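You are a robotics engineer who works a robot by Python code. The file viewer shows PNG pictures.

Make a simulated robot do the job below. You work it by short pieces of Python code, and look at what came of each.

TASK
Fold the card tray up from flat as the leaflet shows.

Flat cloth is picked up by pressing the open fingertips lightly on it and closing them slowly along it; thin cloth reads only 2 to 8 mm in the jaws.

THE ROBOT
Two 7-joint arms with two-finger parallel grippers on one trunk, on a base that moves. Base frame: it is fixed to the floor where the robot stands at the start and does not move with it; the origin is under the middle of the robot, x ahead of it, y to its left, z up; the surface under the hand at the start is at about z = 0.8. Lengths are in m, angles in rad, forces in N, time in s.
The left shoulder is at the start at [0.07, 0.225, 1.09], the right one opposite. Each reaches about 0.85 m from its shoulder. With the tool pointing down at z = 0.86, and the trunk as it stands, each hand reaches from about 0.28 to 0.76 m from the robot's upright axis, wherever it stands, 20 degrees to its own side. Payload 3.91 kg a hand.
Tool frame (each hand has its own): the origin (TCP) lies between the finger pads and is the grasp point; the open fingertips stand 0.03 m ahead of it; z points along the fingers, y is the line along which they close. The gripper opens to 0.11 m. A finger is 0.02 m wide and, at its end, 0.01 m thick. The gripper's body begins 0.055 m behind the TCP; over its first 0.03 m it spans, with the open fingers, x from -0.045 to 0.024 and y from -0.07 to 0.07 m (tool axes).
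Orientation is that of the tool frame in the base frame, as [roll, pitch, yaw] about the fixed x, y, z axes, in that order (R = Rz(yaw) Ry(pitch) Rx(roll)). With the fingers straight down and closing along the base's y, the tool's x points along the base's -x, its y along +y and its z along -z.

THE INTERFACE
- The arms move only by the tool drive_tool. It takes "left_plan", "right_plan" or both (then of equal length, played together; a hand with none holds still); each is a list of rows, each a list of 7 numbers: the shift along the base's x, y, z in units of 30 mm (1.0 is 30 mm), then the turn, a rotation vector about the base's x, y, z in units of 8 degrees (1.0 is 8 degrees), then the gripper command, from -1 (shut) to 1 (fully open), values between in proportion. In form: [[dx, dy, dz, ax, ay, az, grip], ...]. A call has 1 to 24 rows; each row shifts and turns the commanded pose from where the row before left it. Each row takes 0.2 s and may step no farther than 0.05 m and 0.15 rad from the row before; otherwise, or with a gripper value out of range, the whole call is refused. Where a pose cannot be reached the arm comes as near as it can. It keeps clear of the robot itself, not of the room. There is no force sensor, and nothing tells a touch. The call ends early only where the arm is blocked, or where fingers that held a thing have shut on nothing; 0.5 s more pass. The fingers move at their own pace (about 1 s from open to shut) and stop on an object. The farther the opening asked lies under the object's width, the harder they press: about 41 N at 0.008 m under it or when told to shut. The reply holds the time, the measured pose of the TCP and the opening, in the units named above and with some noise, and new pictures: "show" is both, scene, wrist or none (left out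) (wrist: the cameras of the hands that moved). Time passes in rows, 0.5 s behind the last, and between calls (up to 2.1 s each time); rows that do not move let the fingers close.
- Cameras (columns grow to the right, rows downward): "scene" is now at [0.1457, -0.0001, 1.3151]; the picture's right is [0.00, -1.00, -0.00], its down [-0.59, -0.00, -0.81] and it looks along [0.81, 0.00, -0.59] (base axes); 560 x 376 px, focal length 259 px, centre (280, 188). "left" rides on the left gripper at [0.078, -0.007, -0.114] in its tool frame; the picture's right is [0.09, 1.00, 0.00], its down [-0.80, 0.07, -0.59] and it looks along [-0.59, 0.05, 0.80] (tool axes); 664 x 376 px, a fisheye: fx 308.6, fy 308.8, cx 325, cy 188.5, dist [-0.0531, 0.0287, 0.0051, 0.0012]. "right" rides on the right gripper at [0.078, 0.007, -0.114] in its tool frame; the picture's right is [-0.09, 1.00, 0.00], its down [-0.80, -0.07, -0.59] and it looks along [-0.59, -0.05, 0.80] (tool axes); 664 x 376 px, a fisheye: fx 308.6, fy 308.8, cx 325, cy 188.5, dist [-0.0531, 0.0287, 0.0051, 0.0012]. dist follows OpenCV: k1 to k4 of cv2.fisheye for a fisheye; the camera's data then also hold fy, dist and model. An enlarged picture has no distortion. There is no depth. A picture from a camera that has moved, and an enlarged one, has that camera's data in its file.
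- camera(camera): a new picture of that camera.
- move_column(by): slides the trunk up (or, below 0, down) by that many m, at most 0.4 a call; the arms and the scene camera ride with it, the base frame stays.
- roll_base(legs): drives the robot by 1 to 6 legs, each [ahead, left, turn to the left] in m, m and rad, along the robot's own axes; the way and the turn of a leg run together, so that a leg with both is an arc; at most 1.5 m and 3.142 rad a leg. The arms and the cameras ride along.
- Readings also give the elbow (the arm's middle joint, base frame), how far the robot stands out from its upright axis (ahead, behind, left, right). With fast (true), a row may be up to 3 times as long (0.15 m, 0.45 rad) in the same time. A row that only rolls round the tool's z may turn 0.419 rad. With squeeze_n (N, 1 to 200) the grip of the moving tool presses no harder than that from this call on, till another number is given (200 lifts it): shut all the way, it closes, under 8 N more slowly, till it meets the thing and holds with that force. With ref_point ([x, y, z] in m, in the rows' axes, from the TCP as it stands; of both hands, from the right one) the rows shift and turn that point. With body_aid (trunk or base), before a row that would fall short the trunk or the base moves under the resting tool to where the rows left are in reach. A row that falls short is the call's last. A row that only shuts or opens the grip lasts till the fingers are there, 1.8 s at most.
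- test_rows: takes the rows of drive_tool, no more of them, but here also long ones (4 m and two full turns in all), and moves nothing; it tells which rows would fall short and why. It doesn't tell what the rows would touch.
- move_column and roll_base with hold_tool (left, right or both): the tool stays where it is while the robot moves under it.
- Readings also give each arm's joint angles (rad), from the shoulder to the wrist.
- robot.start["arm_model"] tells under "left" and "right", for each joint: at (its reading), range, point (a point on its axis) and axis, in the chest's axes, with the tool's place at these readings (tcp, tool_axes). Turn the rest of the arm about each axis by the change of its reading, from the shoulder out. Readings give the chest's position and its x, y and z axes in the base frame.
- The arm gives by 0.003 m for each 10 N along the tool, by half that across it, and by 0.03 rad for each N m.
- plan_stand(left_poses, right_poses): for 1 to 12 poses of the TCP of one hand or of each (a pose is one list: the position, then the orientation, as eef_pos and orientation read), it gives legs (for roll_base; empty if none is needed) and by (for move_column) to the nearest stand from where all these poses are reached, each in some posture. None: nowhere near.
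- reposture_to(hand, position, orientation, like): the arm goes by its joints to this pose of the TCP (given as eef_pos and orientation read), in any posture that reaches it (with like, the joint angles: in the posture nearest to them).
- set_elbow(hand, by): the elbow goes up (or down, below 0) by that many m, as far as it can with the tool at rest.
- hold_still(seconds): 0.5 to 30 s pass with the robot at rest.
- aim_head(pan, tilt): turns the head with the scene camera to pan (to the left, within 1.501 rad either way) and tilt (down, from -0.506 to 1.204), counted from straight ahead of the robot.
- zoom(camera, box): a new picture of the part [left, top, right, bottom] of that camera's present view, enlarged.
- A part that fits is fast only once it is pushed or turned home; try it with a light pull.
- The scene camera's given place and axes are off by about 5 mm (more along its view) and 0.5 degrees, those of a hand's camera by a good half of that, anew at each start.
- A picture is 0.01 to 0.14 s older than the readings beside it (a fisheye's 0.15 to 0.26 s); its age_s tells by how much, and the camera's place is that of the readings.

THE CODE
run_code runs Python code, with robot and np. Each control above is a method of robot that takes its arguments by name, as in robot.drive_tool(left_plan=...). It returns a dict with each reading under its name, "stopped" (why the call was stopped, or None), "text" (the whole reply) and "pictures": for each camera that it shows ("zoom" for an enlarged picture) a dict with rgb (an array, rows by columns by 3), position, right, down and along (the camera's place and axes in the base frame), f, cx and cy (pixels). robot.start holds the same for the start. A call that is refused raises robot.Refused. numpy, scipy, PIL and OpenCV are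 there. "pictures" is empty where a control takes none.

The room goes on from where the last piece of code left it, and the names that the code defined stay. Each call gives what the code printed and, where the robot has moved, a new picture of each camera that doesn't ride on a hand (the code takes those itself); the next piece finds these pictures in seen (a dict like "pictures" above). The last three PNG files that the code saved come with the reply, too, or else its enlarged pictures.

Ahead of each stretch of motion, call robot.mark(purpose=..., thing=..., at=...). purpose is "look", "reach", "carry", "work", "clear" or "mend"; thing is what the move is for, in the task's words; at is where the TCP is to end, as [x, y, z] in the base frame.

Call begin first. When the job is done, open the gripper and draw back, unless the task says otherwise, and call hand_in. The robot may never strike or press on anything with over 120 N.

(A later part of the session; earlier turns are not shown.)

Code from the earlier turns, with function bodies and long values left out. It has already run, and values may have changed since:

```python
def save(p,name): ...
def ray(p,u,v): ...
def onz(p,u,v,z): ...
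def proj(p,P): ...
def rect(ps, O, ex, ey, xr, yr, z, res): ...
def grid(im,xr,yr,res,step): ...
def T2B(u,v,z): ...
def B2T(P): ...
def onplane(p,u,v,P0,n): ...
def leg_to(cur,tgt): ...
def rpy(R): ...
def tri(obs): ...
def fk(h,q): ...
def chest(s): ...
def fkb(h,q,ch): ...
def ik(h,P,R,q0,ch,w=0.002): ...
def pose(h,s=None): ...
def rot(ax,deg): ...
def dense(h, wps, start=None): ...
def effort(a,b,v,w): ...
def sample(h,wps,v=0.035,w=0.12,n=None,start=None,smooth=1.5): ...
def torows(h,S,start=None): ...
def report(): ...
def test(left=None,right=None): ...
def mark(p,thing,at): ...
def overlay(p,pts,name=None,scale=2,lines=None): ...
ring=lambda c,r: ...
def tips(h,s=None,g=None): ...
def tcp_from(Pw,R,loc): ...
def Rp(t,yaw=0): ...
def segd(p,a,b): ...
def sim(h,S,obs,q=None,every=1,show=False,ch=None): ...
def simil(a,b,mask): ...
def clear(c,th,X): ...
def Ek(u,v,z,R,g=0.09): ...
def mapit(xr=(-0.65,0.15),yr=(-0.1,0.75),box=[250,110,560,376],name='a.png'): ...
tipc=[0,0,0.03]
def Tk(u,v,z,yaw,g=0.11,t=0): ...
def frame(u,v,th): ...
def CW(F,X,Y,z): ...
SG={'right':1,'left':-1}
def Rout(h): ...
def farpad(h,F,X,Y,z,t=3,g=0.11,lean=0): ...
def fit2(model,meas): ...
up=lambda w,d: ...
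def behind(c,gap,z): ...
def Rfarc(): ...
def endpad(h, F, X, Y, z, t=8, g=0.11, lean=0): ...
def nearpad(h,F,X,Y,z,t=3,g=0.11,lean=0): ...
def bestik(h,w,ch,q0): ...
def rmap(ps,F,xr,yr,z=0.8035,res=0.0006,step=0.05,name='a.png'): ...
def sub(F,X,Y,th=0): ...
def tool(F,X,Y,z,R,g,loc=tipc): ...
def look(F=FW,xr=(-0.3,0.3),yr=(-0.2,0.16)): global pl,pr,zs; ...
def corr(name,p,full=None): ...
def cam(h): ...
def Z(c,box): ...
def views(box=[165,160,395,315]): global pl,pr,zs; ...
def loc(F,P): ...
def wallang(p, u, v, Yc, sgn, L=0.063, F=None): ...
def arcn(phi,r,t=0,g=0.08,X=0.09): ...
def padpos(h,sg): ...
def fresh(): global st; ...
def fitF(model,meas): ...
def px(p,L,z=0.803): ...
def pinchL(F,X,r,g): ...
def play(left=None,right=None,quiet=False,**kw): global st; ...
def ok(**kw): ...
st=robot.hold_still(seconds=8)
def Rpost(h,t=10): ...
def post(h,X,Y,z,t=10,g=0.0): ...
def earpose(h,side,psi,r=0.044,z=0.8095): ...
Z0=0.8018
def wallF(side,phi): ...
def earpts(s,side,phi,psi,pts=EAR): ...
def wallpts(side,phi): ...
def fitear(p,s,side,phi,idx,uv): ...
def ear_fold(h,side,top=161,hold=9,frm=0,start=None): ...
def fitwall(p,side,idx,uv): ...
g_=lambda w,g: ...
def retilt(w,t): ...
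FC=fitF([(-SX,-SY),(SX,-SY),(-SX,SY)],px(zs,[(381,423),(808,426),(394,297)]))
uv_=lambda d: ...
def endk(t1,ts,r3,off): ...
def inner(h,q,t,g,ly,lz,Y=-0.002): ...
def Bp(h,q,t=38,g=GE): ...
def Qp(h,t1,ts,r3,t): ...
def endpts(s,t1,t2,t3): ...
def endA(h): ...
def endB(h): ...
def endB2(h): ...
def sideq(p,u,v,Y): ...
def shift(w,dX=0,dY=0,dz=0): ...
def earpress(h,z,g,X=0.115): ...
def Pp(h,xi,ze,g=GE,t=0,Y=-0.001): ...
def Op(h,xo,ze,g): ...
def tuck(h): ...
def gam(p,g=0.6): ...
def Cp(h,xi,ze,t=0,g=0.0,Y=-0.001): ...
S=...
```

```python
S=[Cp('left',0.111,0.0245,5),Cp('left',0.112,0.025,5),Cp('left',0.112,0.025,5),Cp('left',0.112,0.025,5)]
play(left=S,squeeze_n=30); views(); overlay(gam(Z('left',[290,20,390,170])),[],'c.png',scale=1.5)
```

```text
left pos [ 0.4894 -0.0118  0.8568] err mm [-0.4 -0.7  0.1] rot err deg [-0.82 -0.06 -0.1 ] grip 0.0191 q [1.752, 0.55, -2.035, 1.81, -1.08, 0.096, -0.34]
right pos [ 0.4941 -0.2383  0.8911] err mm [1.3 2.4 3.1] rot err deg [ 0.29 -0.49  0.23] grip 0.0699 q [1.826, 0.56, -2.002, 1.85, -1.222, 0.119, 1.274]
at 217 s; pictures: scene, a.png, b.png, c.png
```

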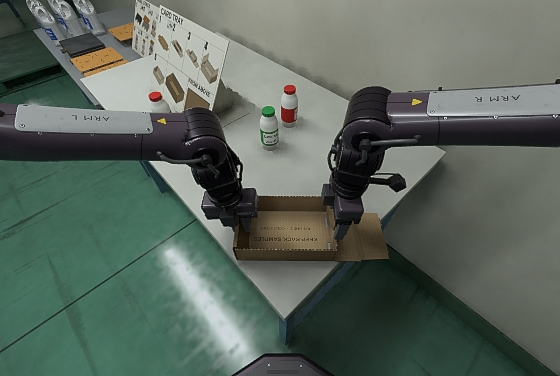

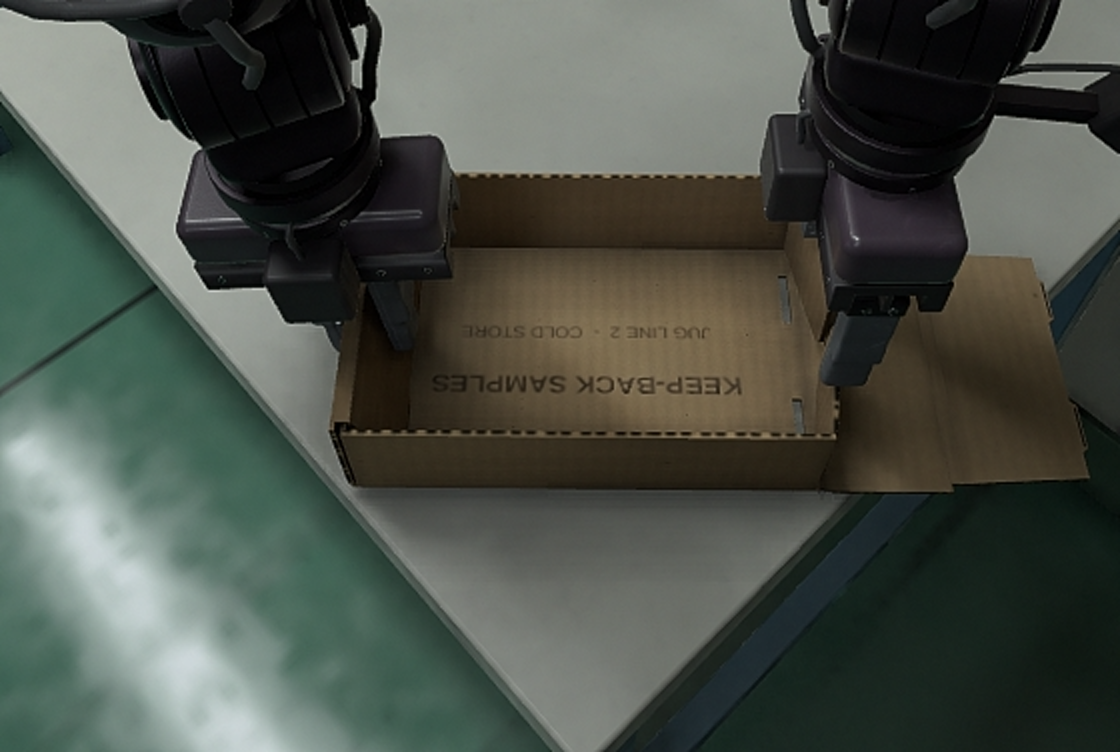

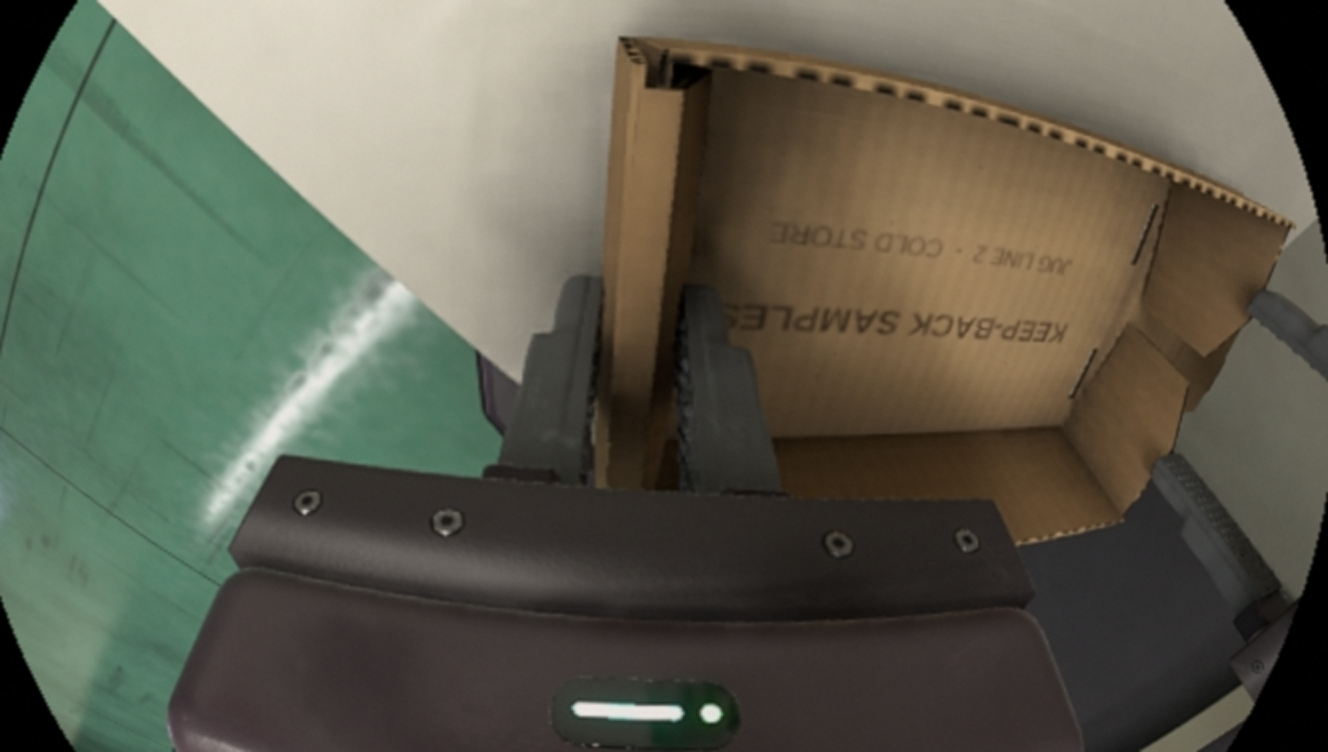

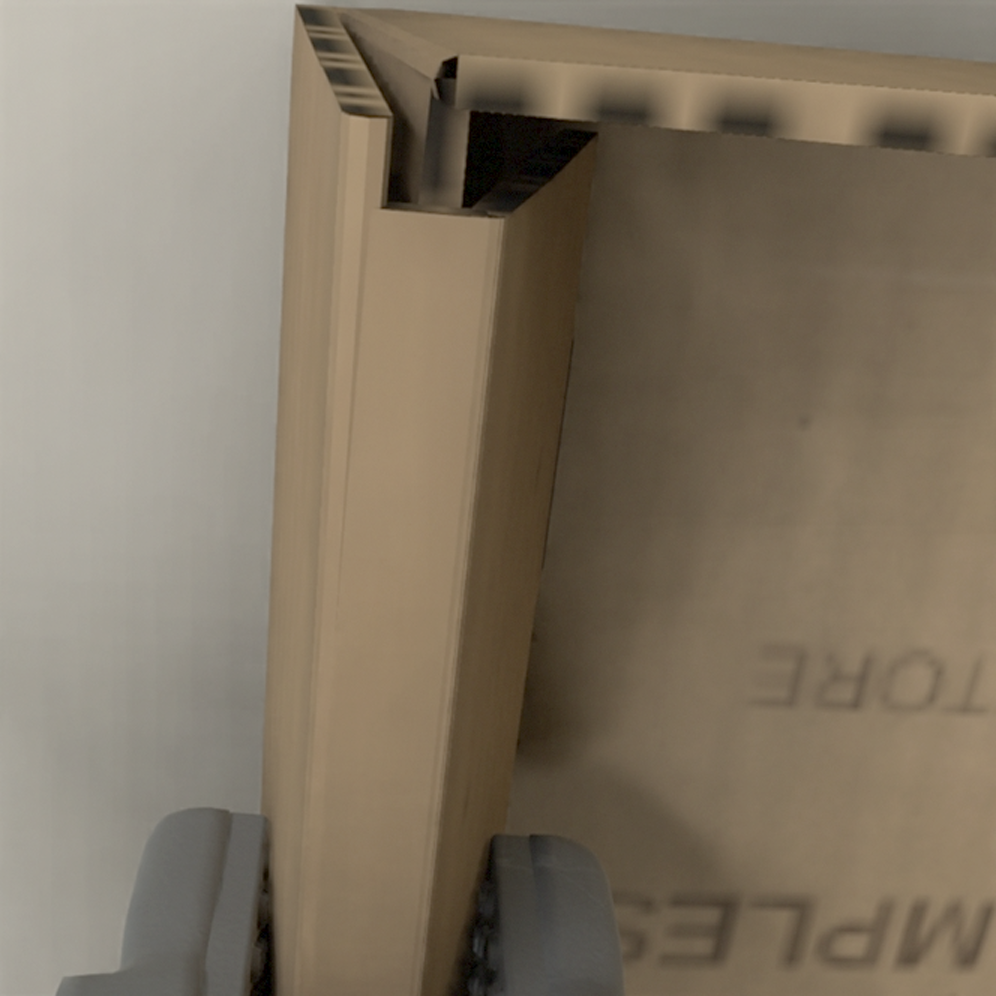

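```python
za=Z('scene',[225,228,275,262]); overlay(gam(za),[],'a.png')
zb=Z('left',[295,10,365,60]); overlay(gam(zb,0.5),[],'b.png',scale=1.5)
zc2=Z('left',[330,50,370,130]); overlay(gam(zc2,0.5),[],'c.png',scale=1.5)
print(padpos('left',1),padpos('left',-1)); print(st['text'])
```

```text
[-0.1013 -0.0014  0.8279] [-0.1203 -0.0014  0.826 ]
time_s: 217.0
left_eef_pos: [0.4894, -0.0118, 0.8568]
left_orientation: [3.04, -0.001, 0.007]
left_grip_width: 0.0191
left_joint angles: [1.752, 0.55, -2.035, 1.81, -1.08, 0.096, -0.34]
left_elbow: [0.3626, 0.2465, 1.2308]
right_eef_pos: [0.4941, -0.2383, 0.8911]
right_orientation: [-3.133, 0.005, -1.558]
right_grip_width: 0.0699
right_joint angles: [1.826, 0.56, -2.002, 1.85, -1.222, 0.119, 1.274]
right_elbow: [0.3714, -0.4863, 1.2473]
left joints allow a turn about the tool's z of: [2.793, -3.491]
trunk travel left (down, up): [-0.685, 0.255]
robot x, y, heading: [0.0367, -0.1229, 0.017]
stands out: [0.558, 0.265, 0.441, 0.443]
chest position: [0.0416, -0.1241, 1.1915]
chest axes: [[0.9998, 0.0206, -0.0035], [-0.0206, 0.9998, 0.0002], [0.0035, -0.0002, 1.0]]
head pan, tilt: [-0.002, 0.902]
at 217 s; pictures: a.png, b.png, c.png
```

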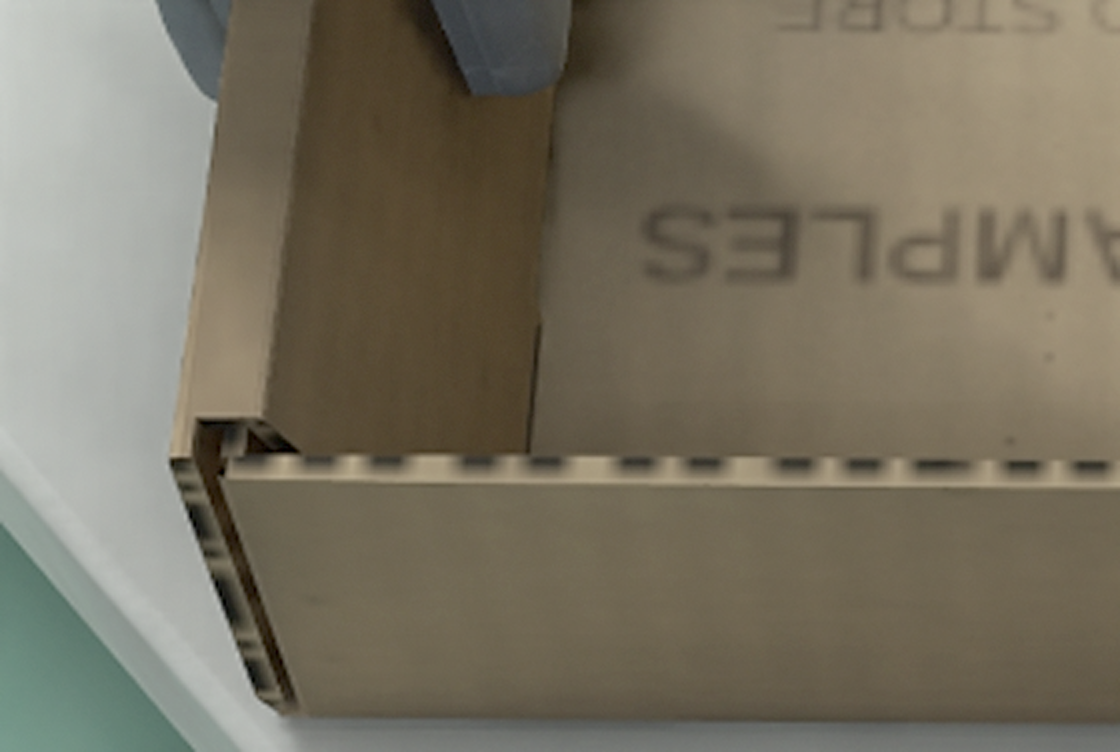

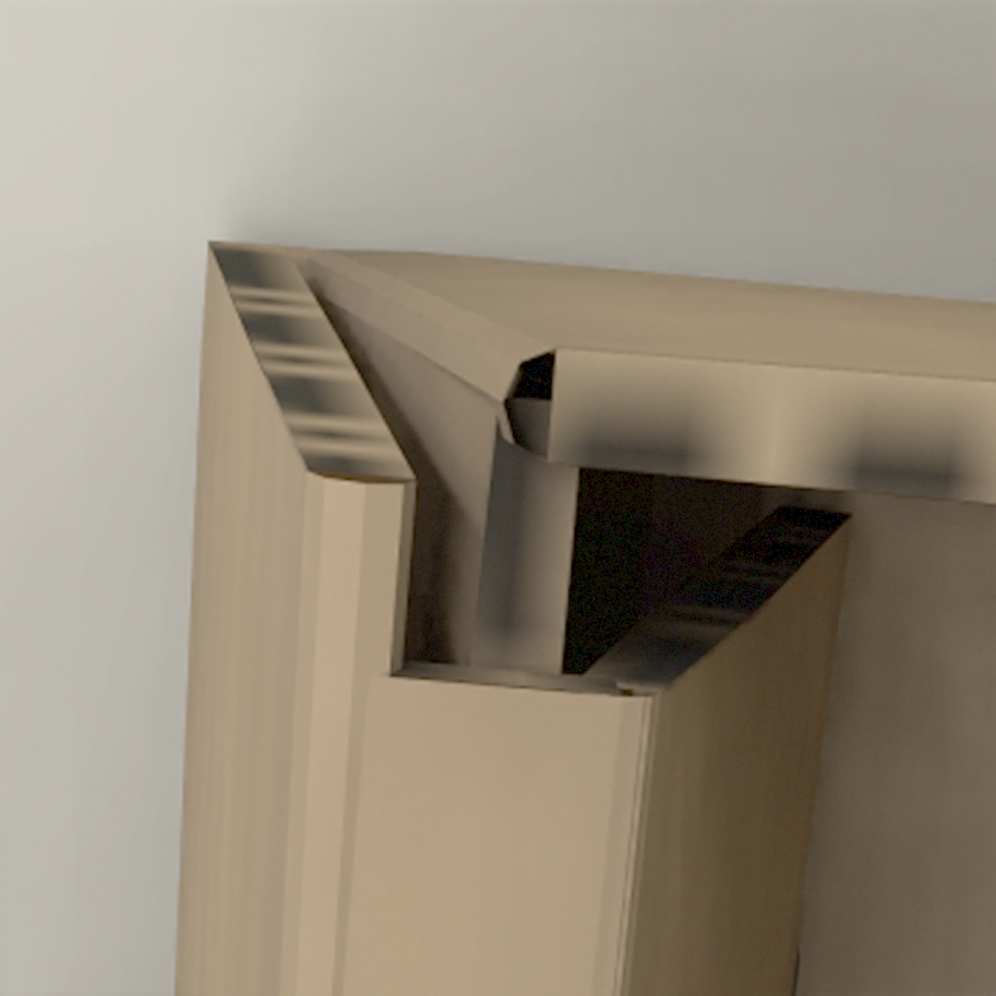

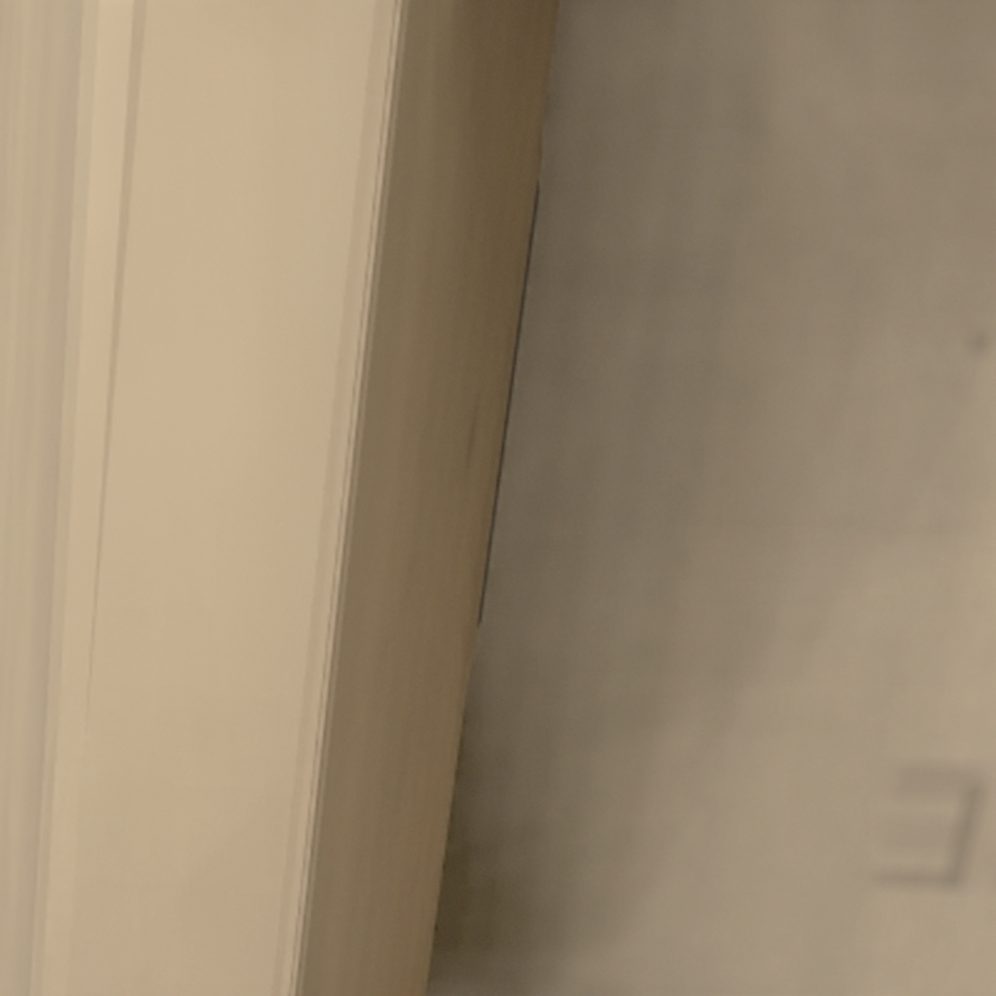

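```python
FC=sub(FC,-0.0037,0)
S=[Cp('left',0.105,0.024,3,0.029),Cp('left',0.1035,0.023,1,0.029),Cp('left',0.102,0.018,0,0.031),Cp('left',0.1015,0.011,0,0.031),Cp('left',0.1015,0.0065,0,0.031)]
play(left=S,quiet=True)
S=[Cp('left',0.1025,0.007,0,0.027),Cp('left',0.1045,0.0075,0,0.022),Cp('left',0.1065,0.008,1,0.016),Cp('left',0.108,0.008,2,0.0),Cp('left',0.109,0.008,2,0.0),Cp('left',0.1095,0.008,2,0.0)]
play(left=S,squeeze_n=40); views(); overlay(gam(Z('left',[290,20,390,170])),[],'c.png',scale=1.5)
```

```text
left pos [ 0.4901 -0.0132  0.8419] err mm [ 0.3 -1.8  2.1] rot err deg [ 0.82  0.18 -0.16] grip 0.0095 q [1.728, 0.471, -2.054, 1.759, -1.121, 0.07, -0.316]
right pos [ 0.4941 -0.2384  0.8911] err mm [1.3 2.3 3.1] rot err deg [ 0.29 -0.6   0.23] grip 0.07 q [1.827, 0.56, -2.002, 1.85, -1.222, 0.117, 1.276]
at 220 s; pictures: scene, a.png, b.png, c.png
```

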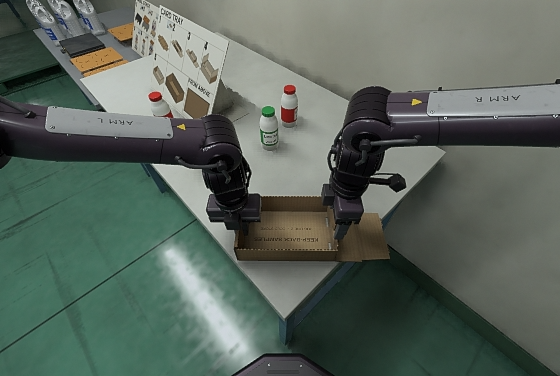

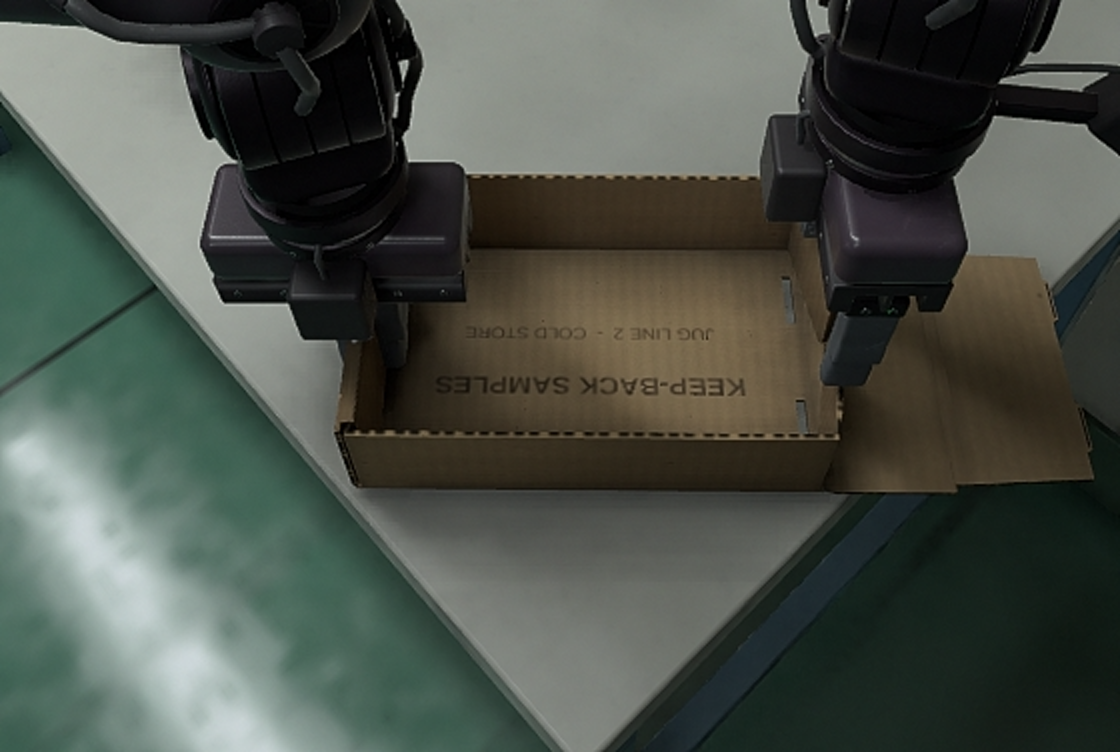

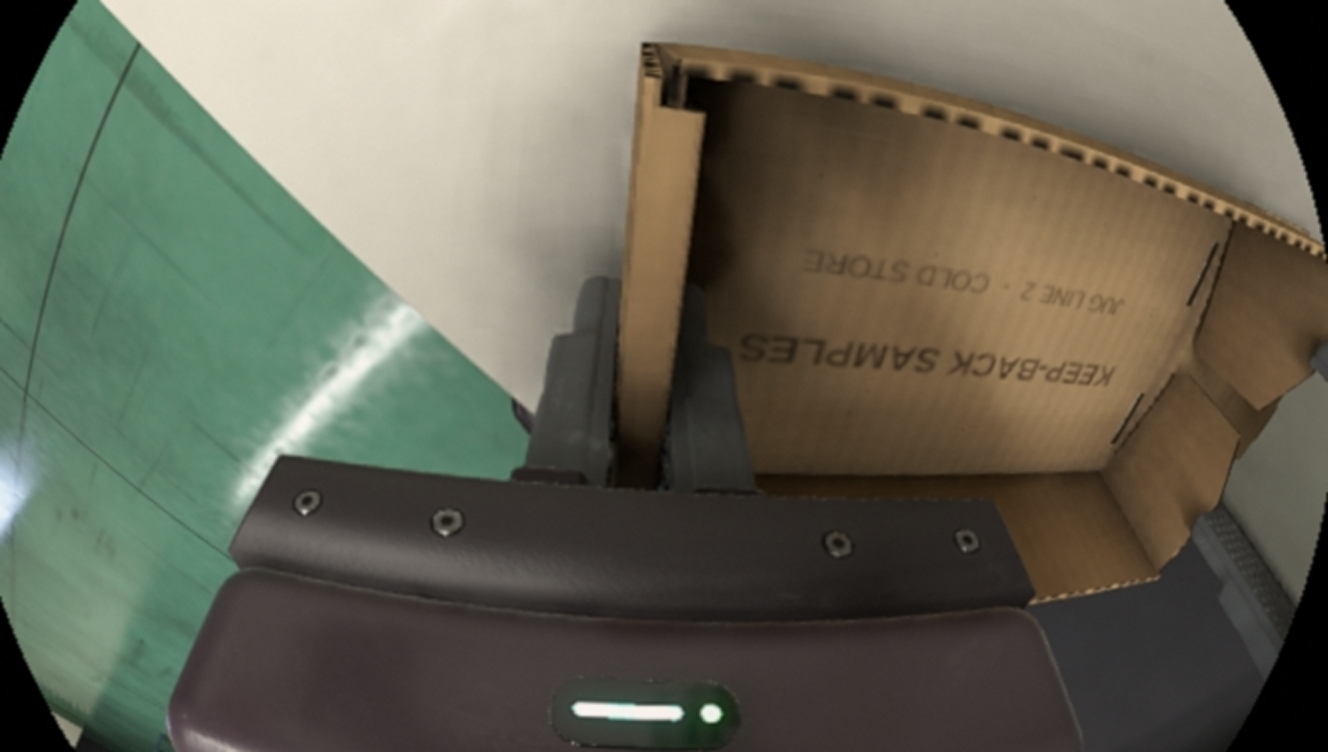

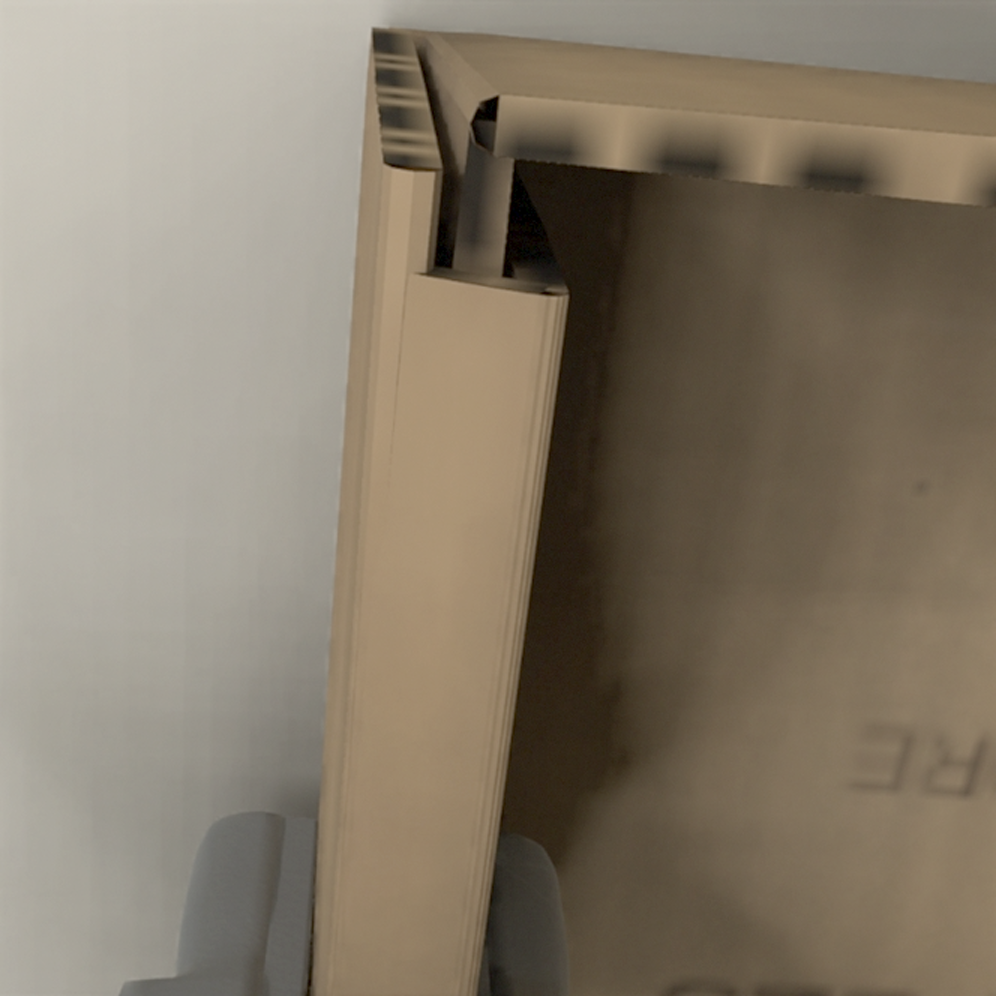

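```python
print(st['text'])
za=Z('scene',[225,228,275,262]); overlay(gam(za,0.5),[],'a.png')
zb=Z('left',[305,15,375,65]); overlay(gam(zb,0.5),[],'b.png',scale=1.5)
```

```text
time_s: 219.8
left_eef_pos: [0.4901, -0.0132, 0.8419]
left_orientation: [3.121, 0.003, 0.006]
left_grip_width: 0.0095
left_joint angles: [1.728, 0.471, -2.054, 1.759, -1.121, 0.07, -0.316]
left_elbow: [0.373, 0.2274, 1.2262]
right_eef_pos: [0.4941, -0.2384, 0.8911]
right_orientation: [-3.131, 0.005, -1.558]
right_grip_width: 0.07
right_joint angles: [1.827, 0.56, -2.002, 1.85, -1.222, 0.117, 1.276]
right_elbow: [0.3713, -0.4849, 1.2438]
left joints allow a turn about the tool's z of: [2.793, -3.491]
trunk travel left (down, up): [-0.685, 0.255]
robot x, y, heading: [0.0367, -0.123, 0.017]
stands out: [0.558, 0.265, 0.419, 0.443]
chest position: [0.0406, -0.1243, 1.1907]
chest axes: [[0.9998, 0.0204, -0.0035], [-0.0204, 0.9998, 0.0004], [0.0036, -0.0003, 1.0]]
head pan, tilt: [-0.002, 0.902]
at 220 s; pictures: a.png, b.png
```

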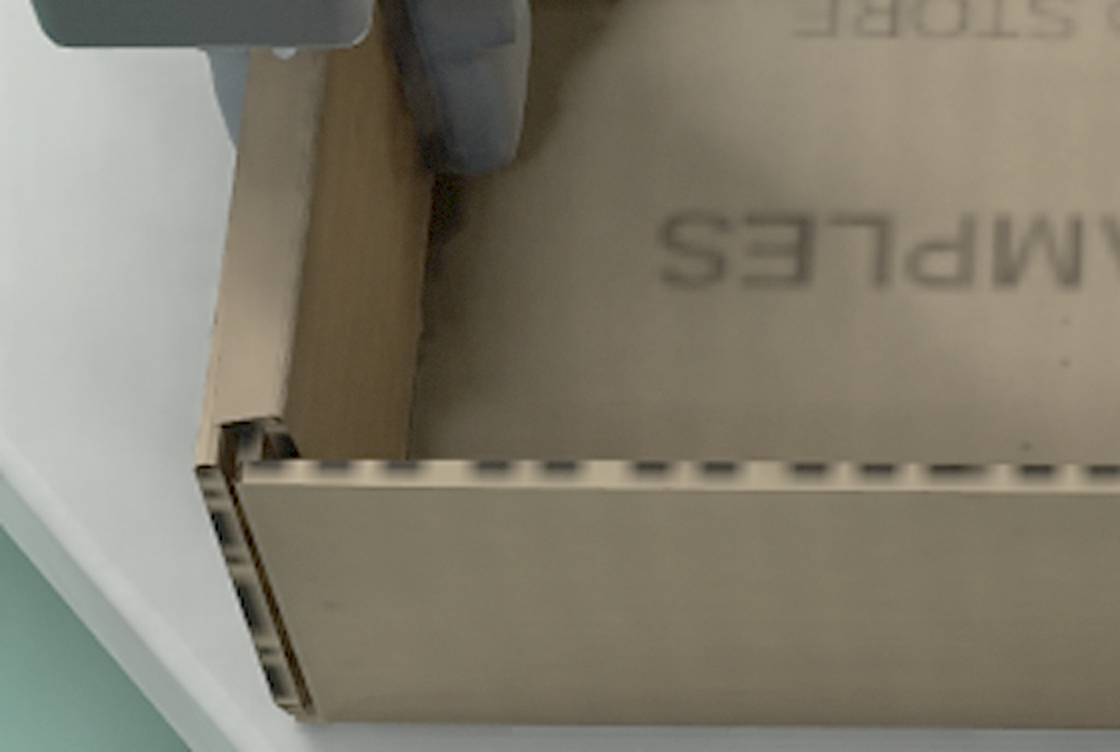

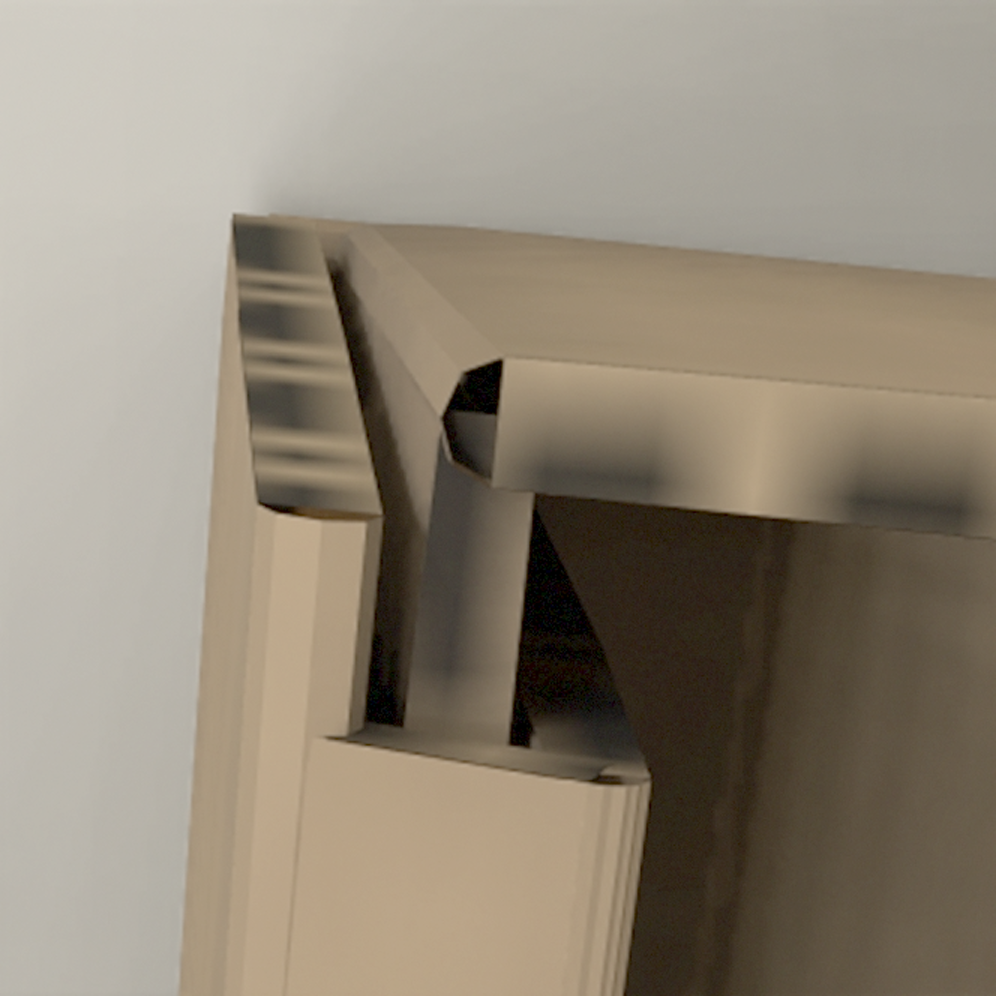

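```python
FC=sub(FC,0.002,0)
play(left=[Cp('left',0.1105,0.009,0,0.022)],quiet=True)
S=sample('left',[Cp('left',0.1105,0.078,0,0.022)],v=0.025)
play(left=S,quiet=True)
za=Z('scene',[225,228,275,262]); overlay(gam(za,0.5),[],'a.png')
overlay(gam(Z('scene',[222,185,302,265]),0.6),[],'b.png')
overlay(cam('left'),[],'c.png')
```

```text
at 222 s; pictures: scene, a.png, b.png, c.png
```

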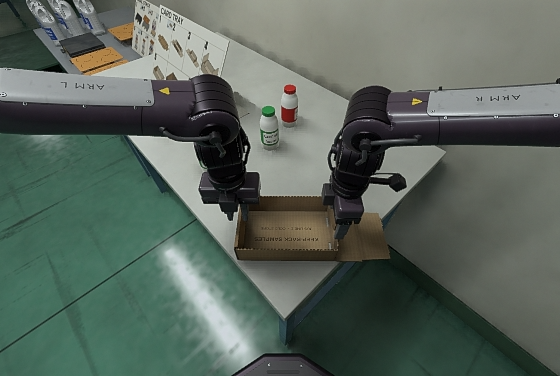

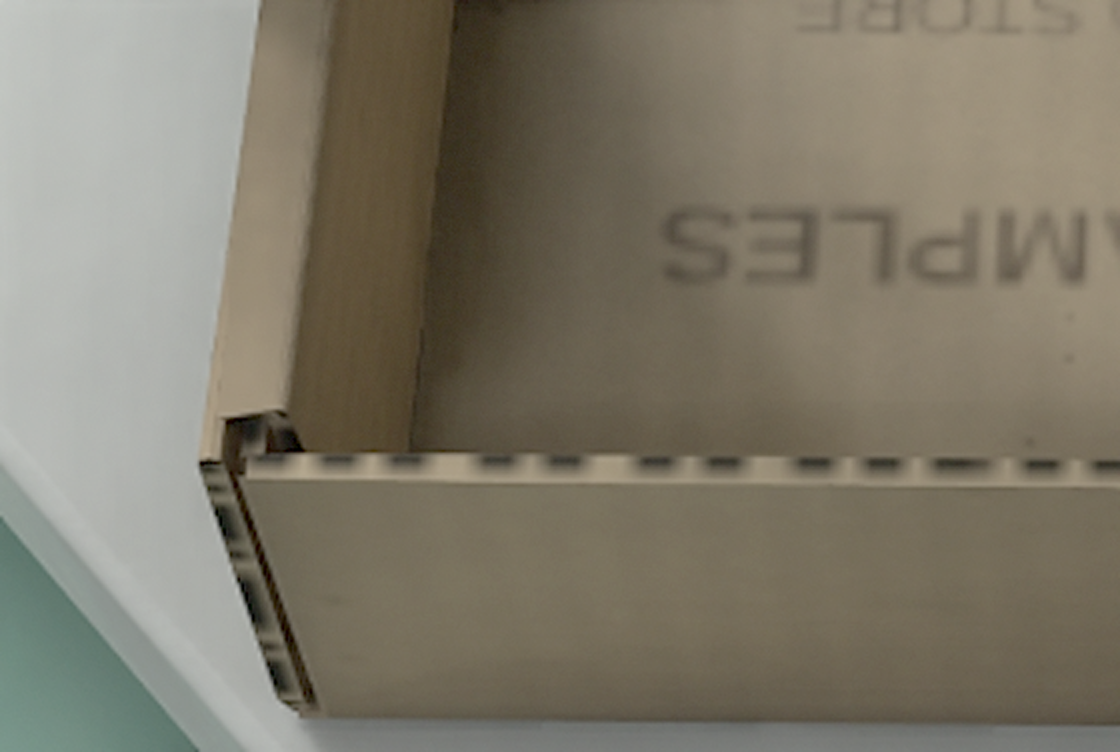

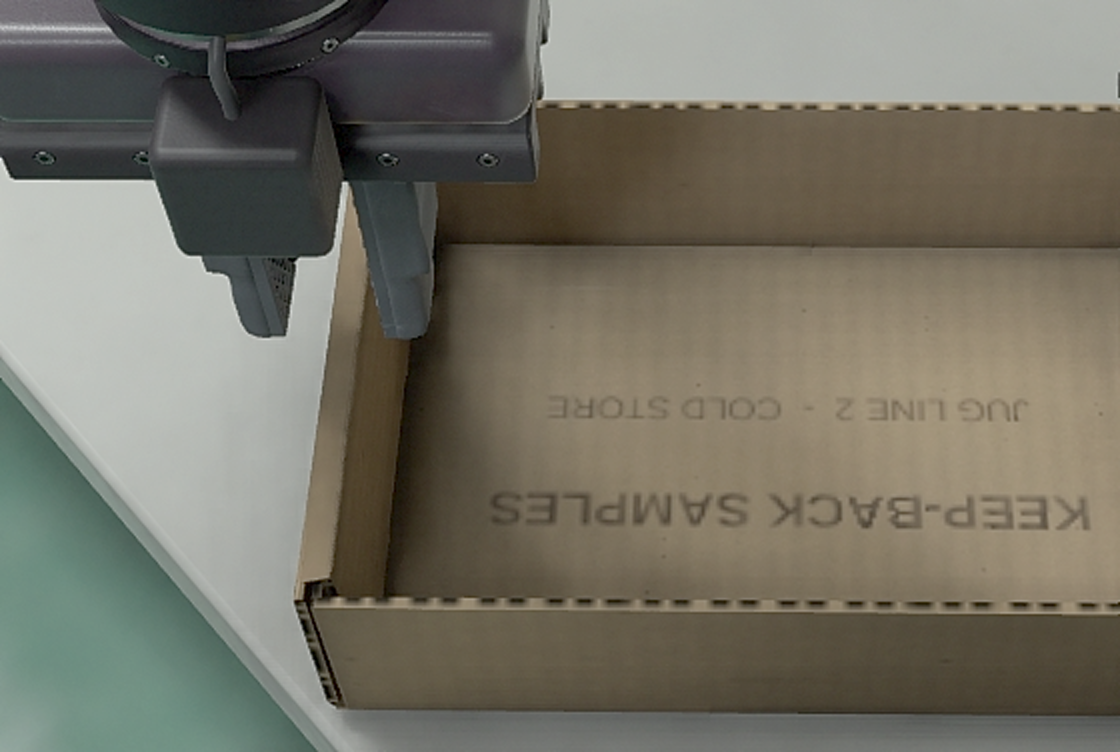

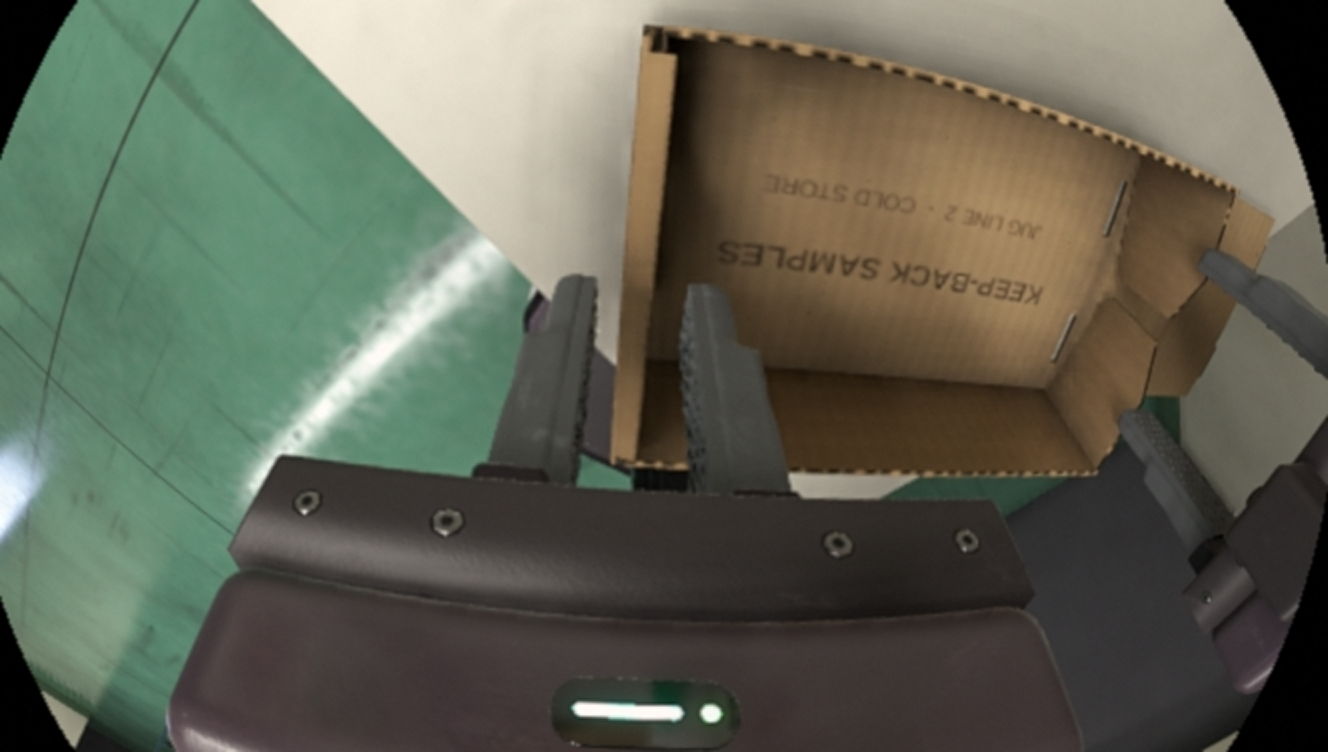

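```python
import inspect
report()
views()
```

```text
left pos [ 0.4899 -0.0135  0.911 ] err mm [ 0.1 -0.   1.2] rot err deg [-0.32 -0.29  0.01] grip 0.0224 q [1.878, 0.49, -1.997, 1.834, -1.229, 0.182, -0.264]
right pos [ 0.4941 -0.2383  0.8911] err mm [1.3 2.4 3.1] rot err deg [ 0.18 -0.49  0.23] grip 0.0699 q [1.829, 0.56, -2.002, 1.85, -1.223, 0.119, 1.274]
at 222 s; pictures: a.png, b.png, c.png
```

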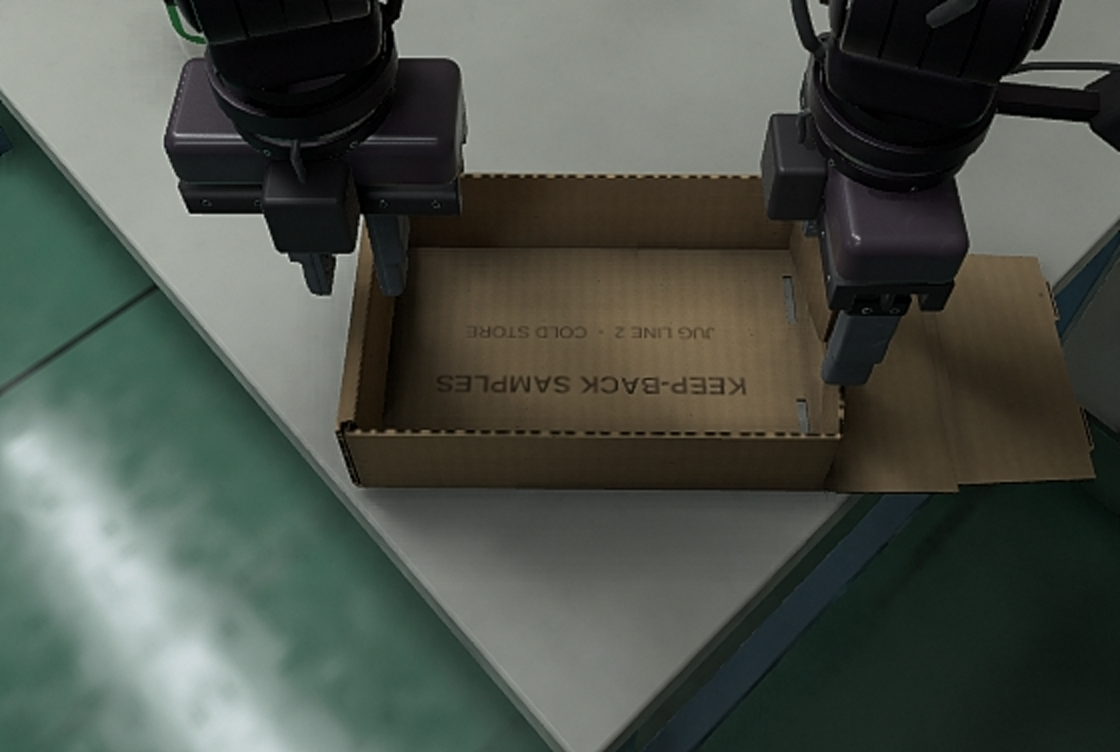

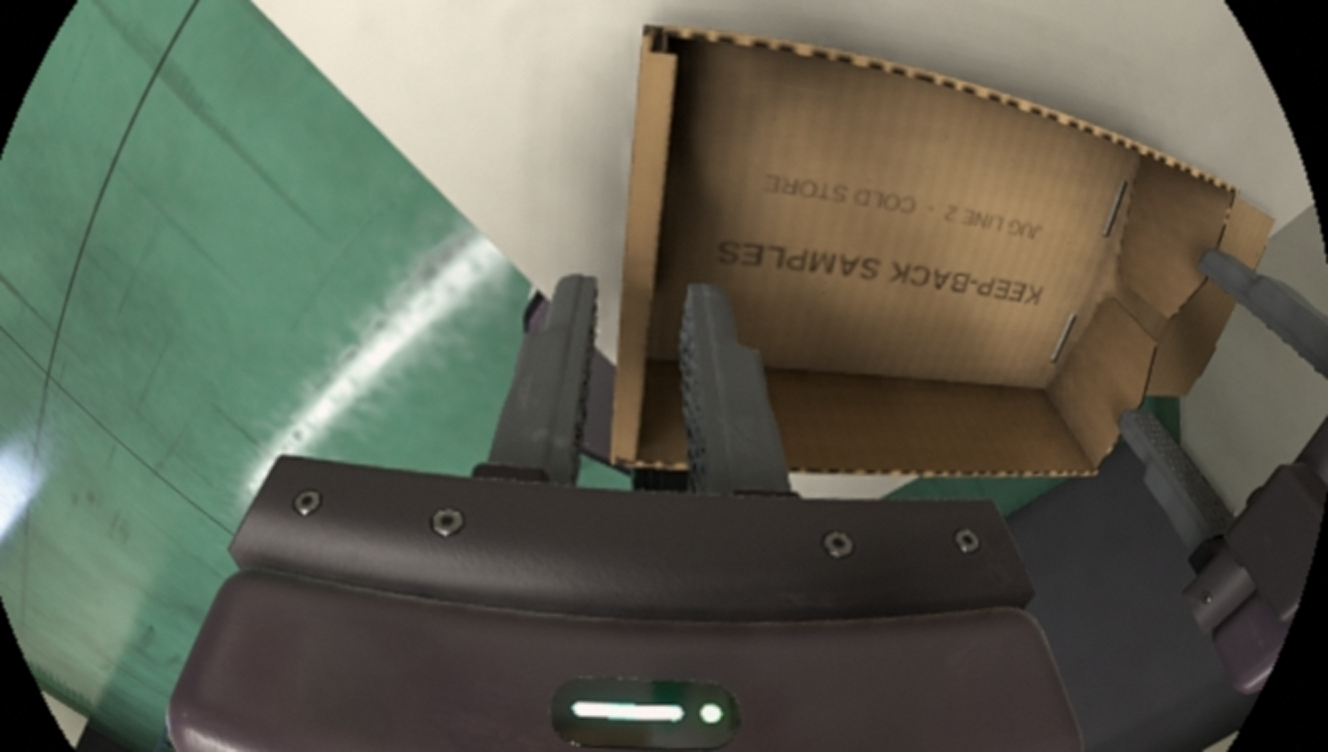

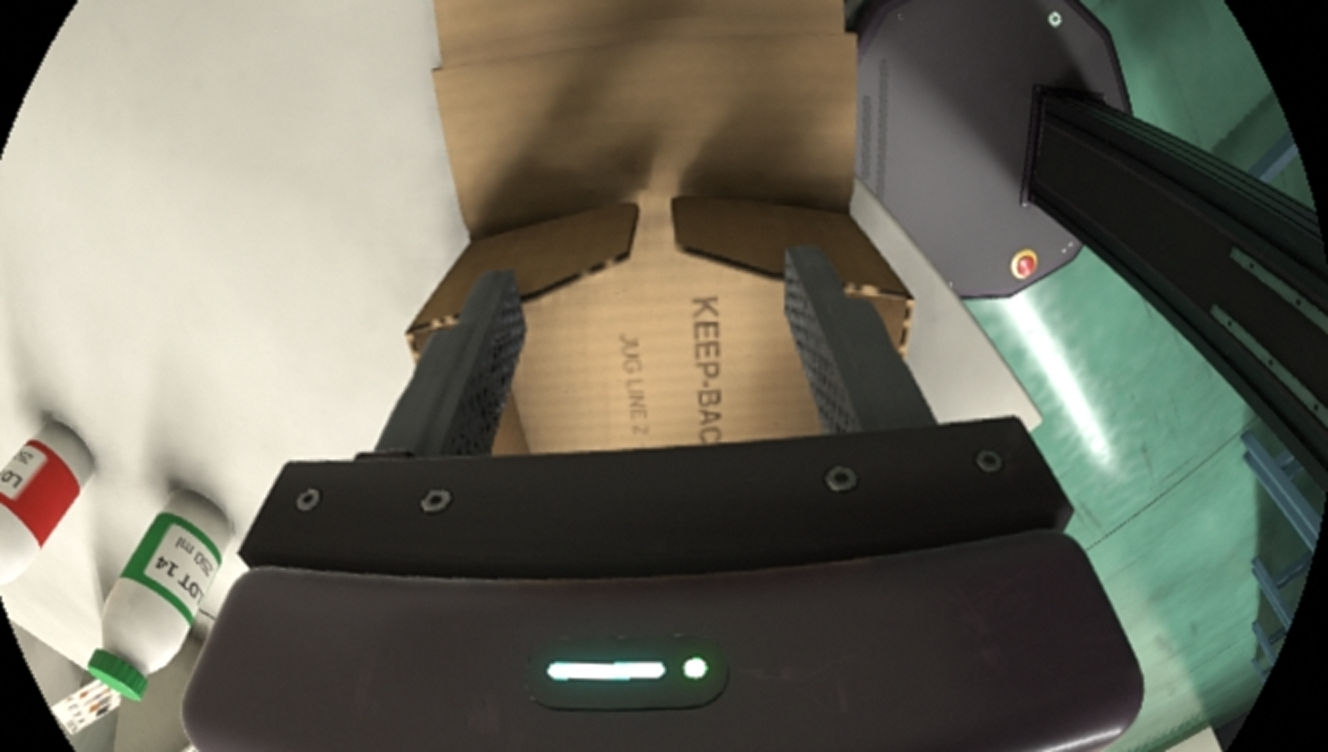

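```python
print(st['text'])
z_before=Z('scene',[225,228,275,262]); overlay(gam(z_before,0.5),[],'a.png')
z2_before=Z('scene',[215,200,300,257]); overlay(gam(z2_before,0.45),[],'b.png')
print(tipc)
```

```text
time_s: 221.9
left_eef_pos: [0.4899, -0.0135, 0.911]
left_orientation: [3.136, -0.005, 0.009]
left_grip_width: 0.0224
left_joint angles: [1.878, 0.49, -1.997, 1.834, -1.229, 0.182, -0.264]
left_elbow: [0.364, 0.2292, 1.2641]
right_eef_pos: [0.4941, -0.2383, 0.8911]
right_orientation: [-3.133, 0.003, -1.558]
right_grip_width: 0.0699
right_joint angles: [1.829, 0.56, -2.002, 1.85, -1.223, 0.119, 1.274]
right_elbow: [0.3724, -0.4859, 1.2482]
left joints allow a turn about the tool's z of: [2.967, -3.316]
trunk travel left (down, up): [-0.685, 0.255]
robot x, y, heading: [0.0367, -0.1229, 0.017]
stands out: [0.557, 0.265, 0.422, 0.442]
chest position: [0.0419, -0.1232, 1.1898]
chest axes: [[0.9998, 0.0206, -0.0035], [-0.0206, 0.9998, -0.0001], [0.0035, 0.0002, 1.0]]
head pan, tilt: [-0.002, 0.902]
[0, 0, 0.03]
at 222 s; pictures: a.png, b.png
```

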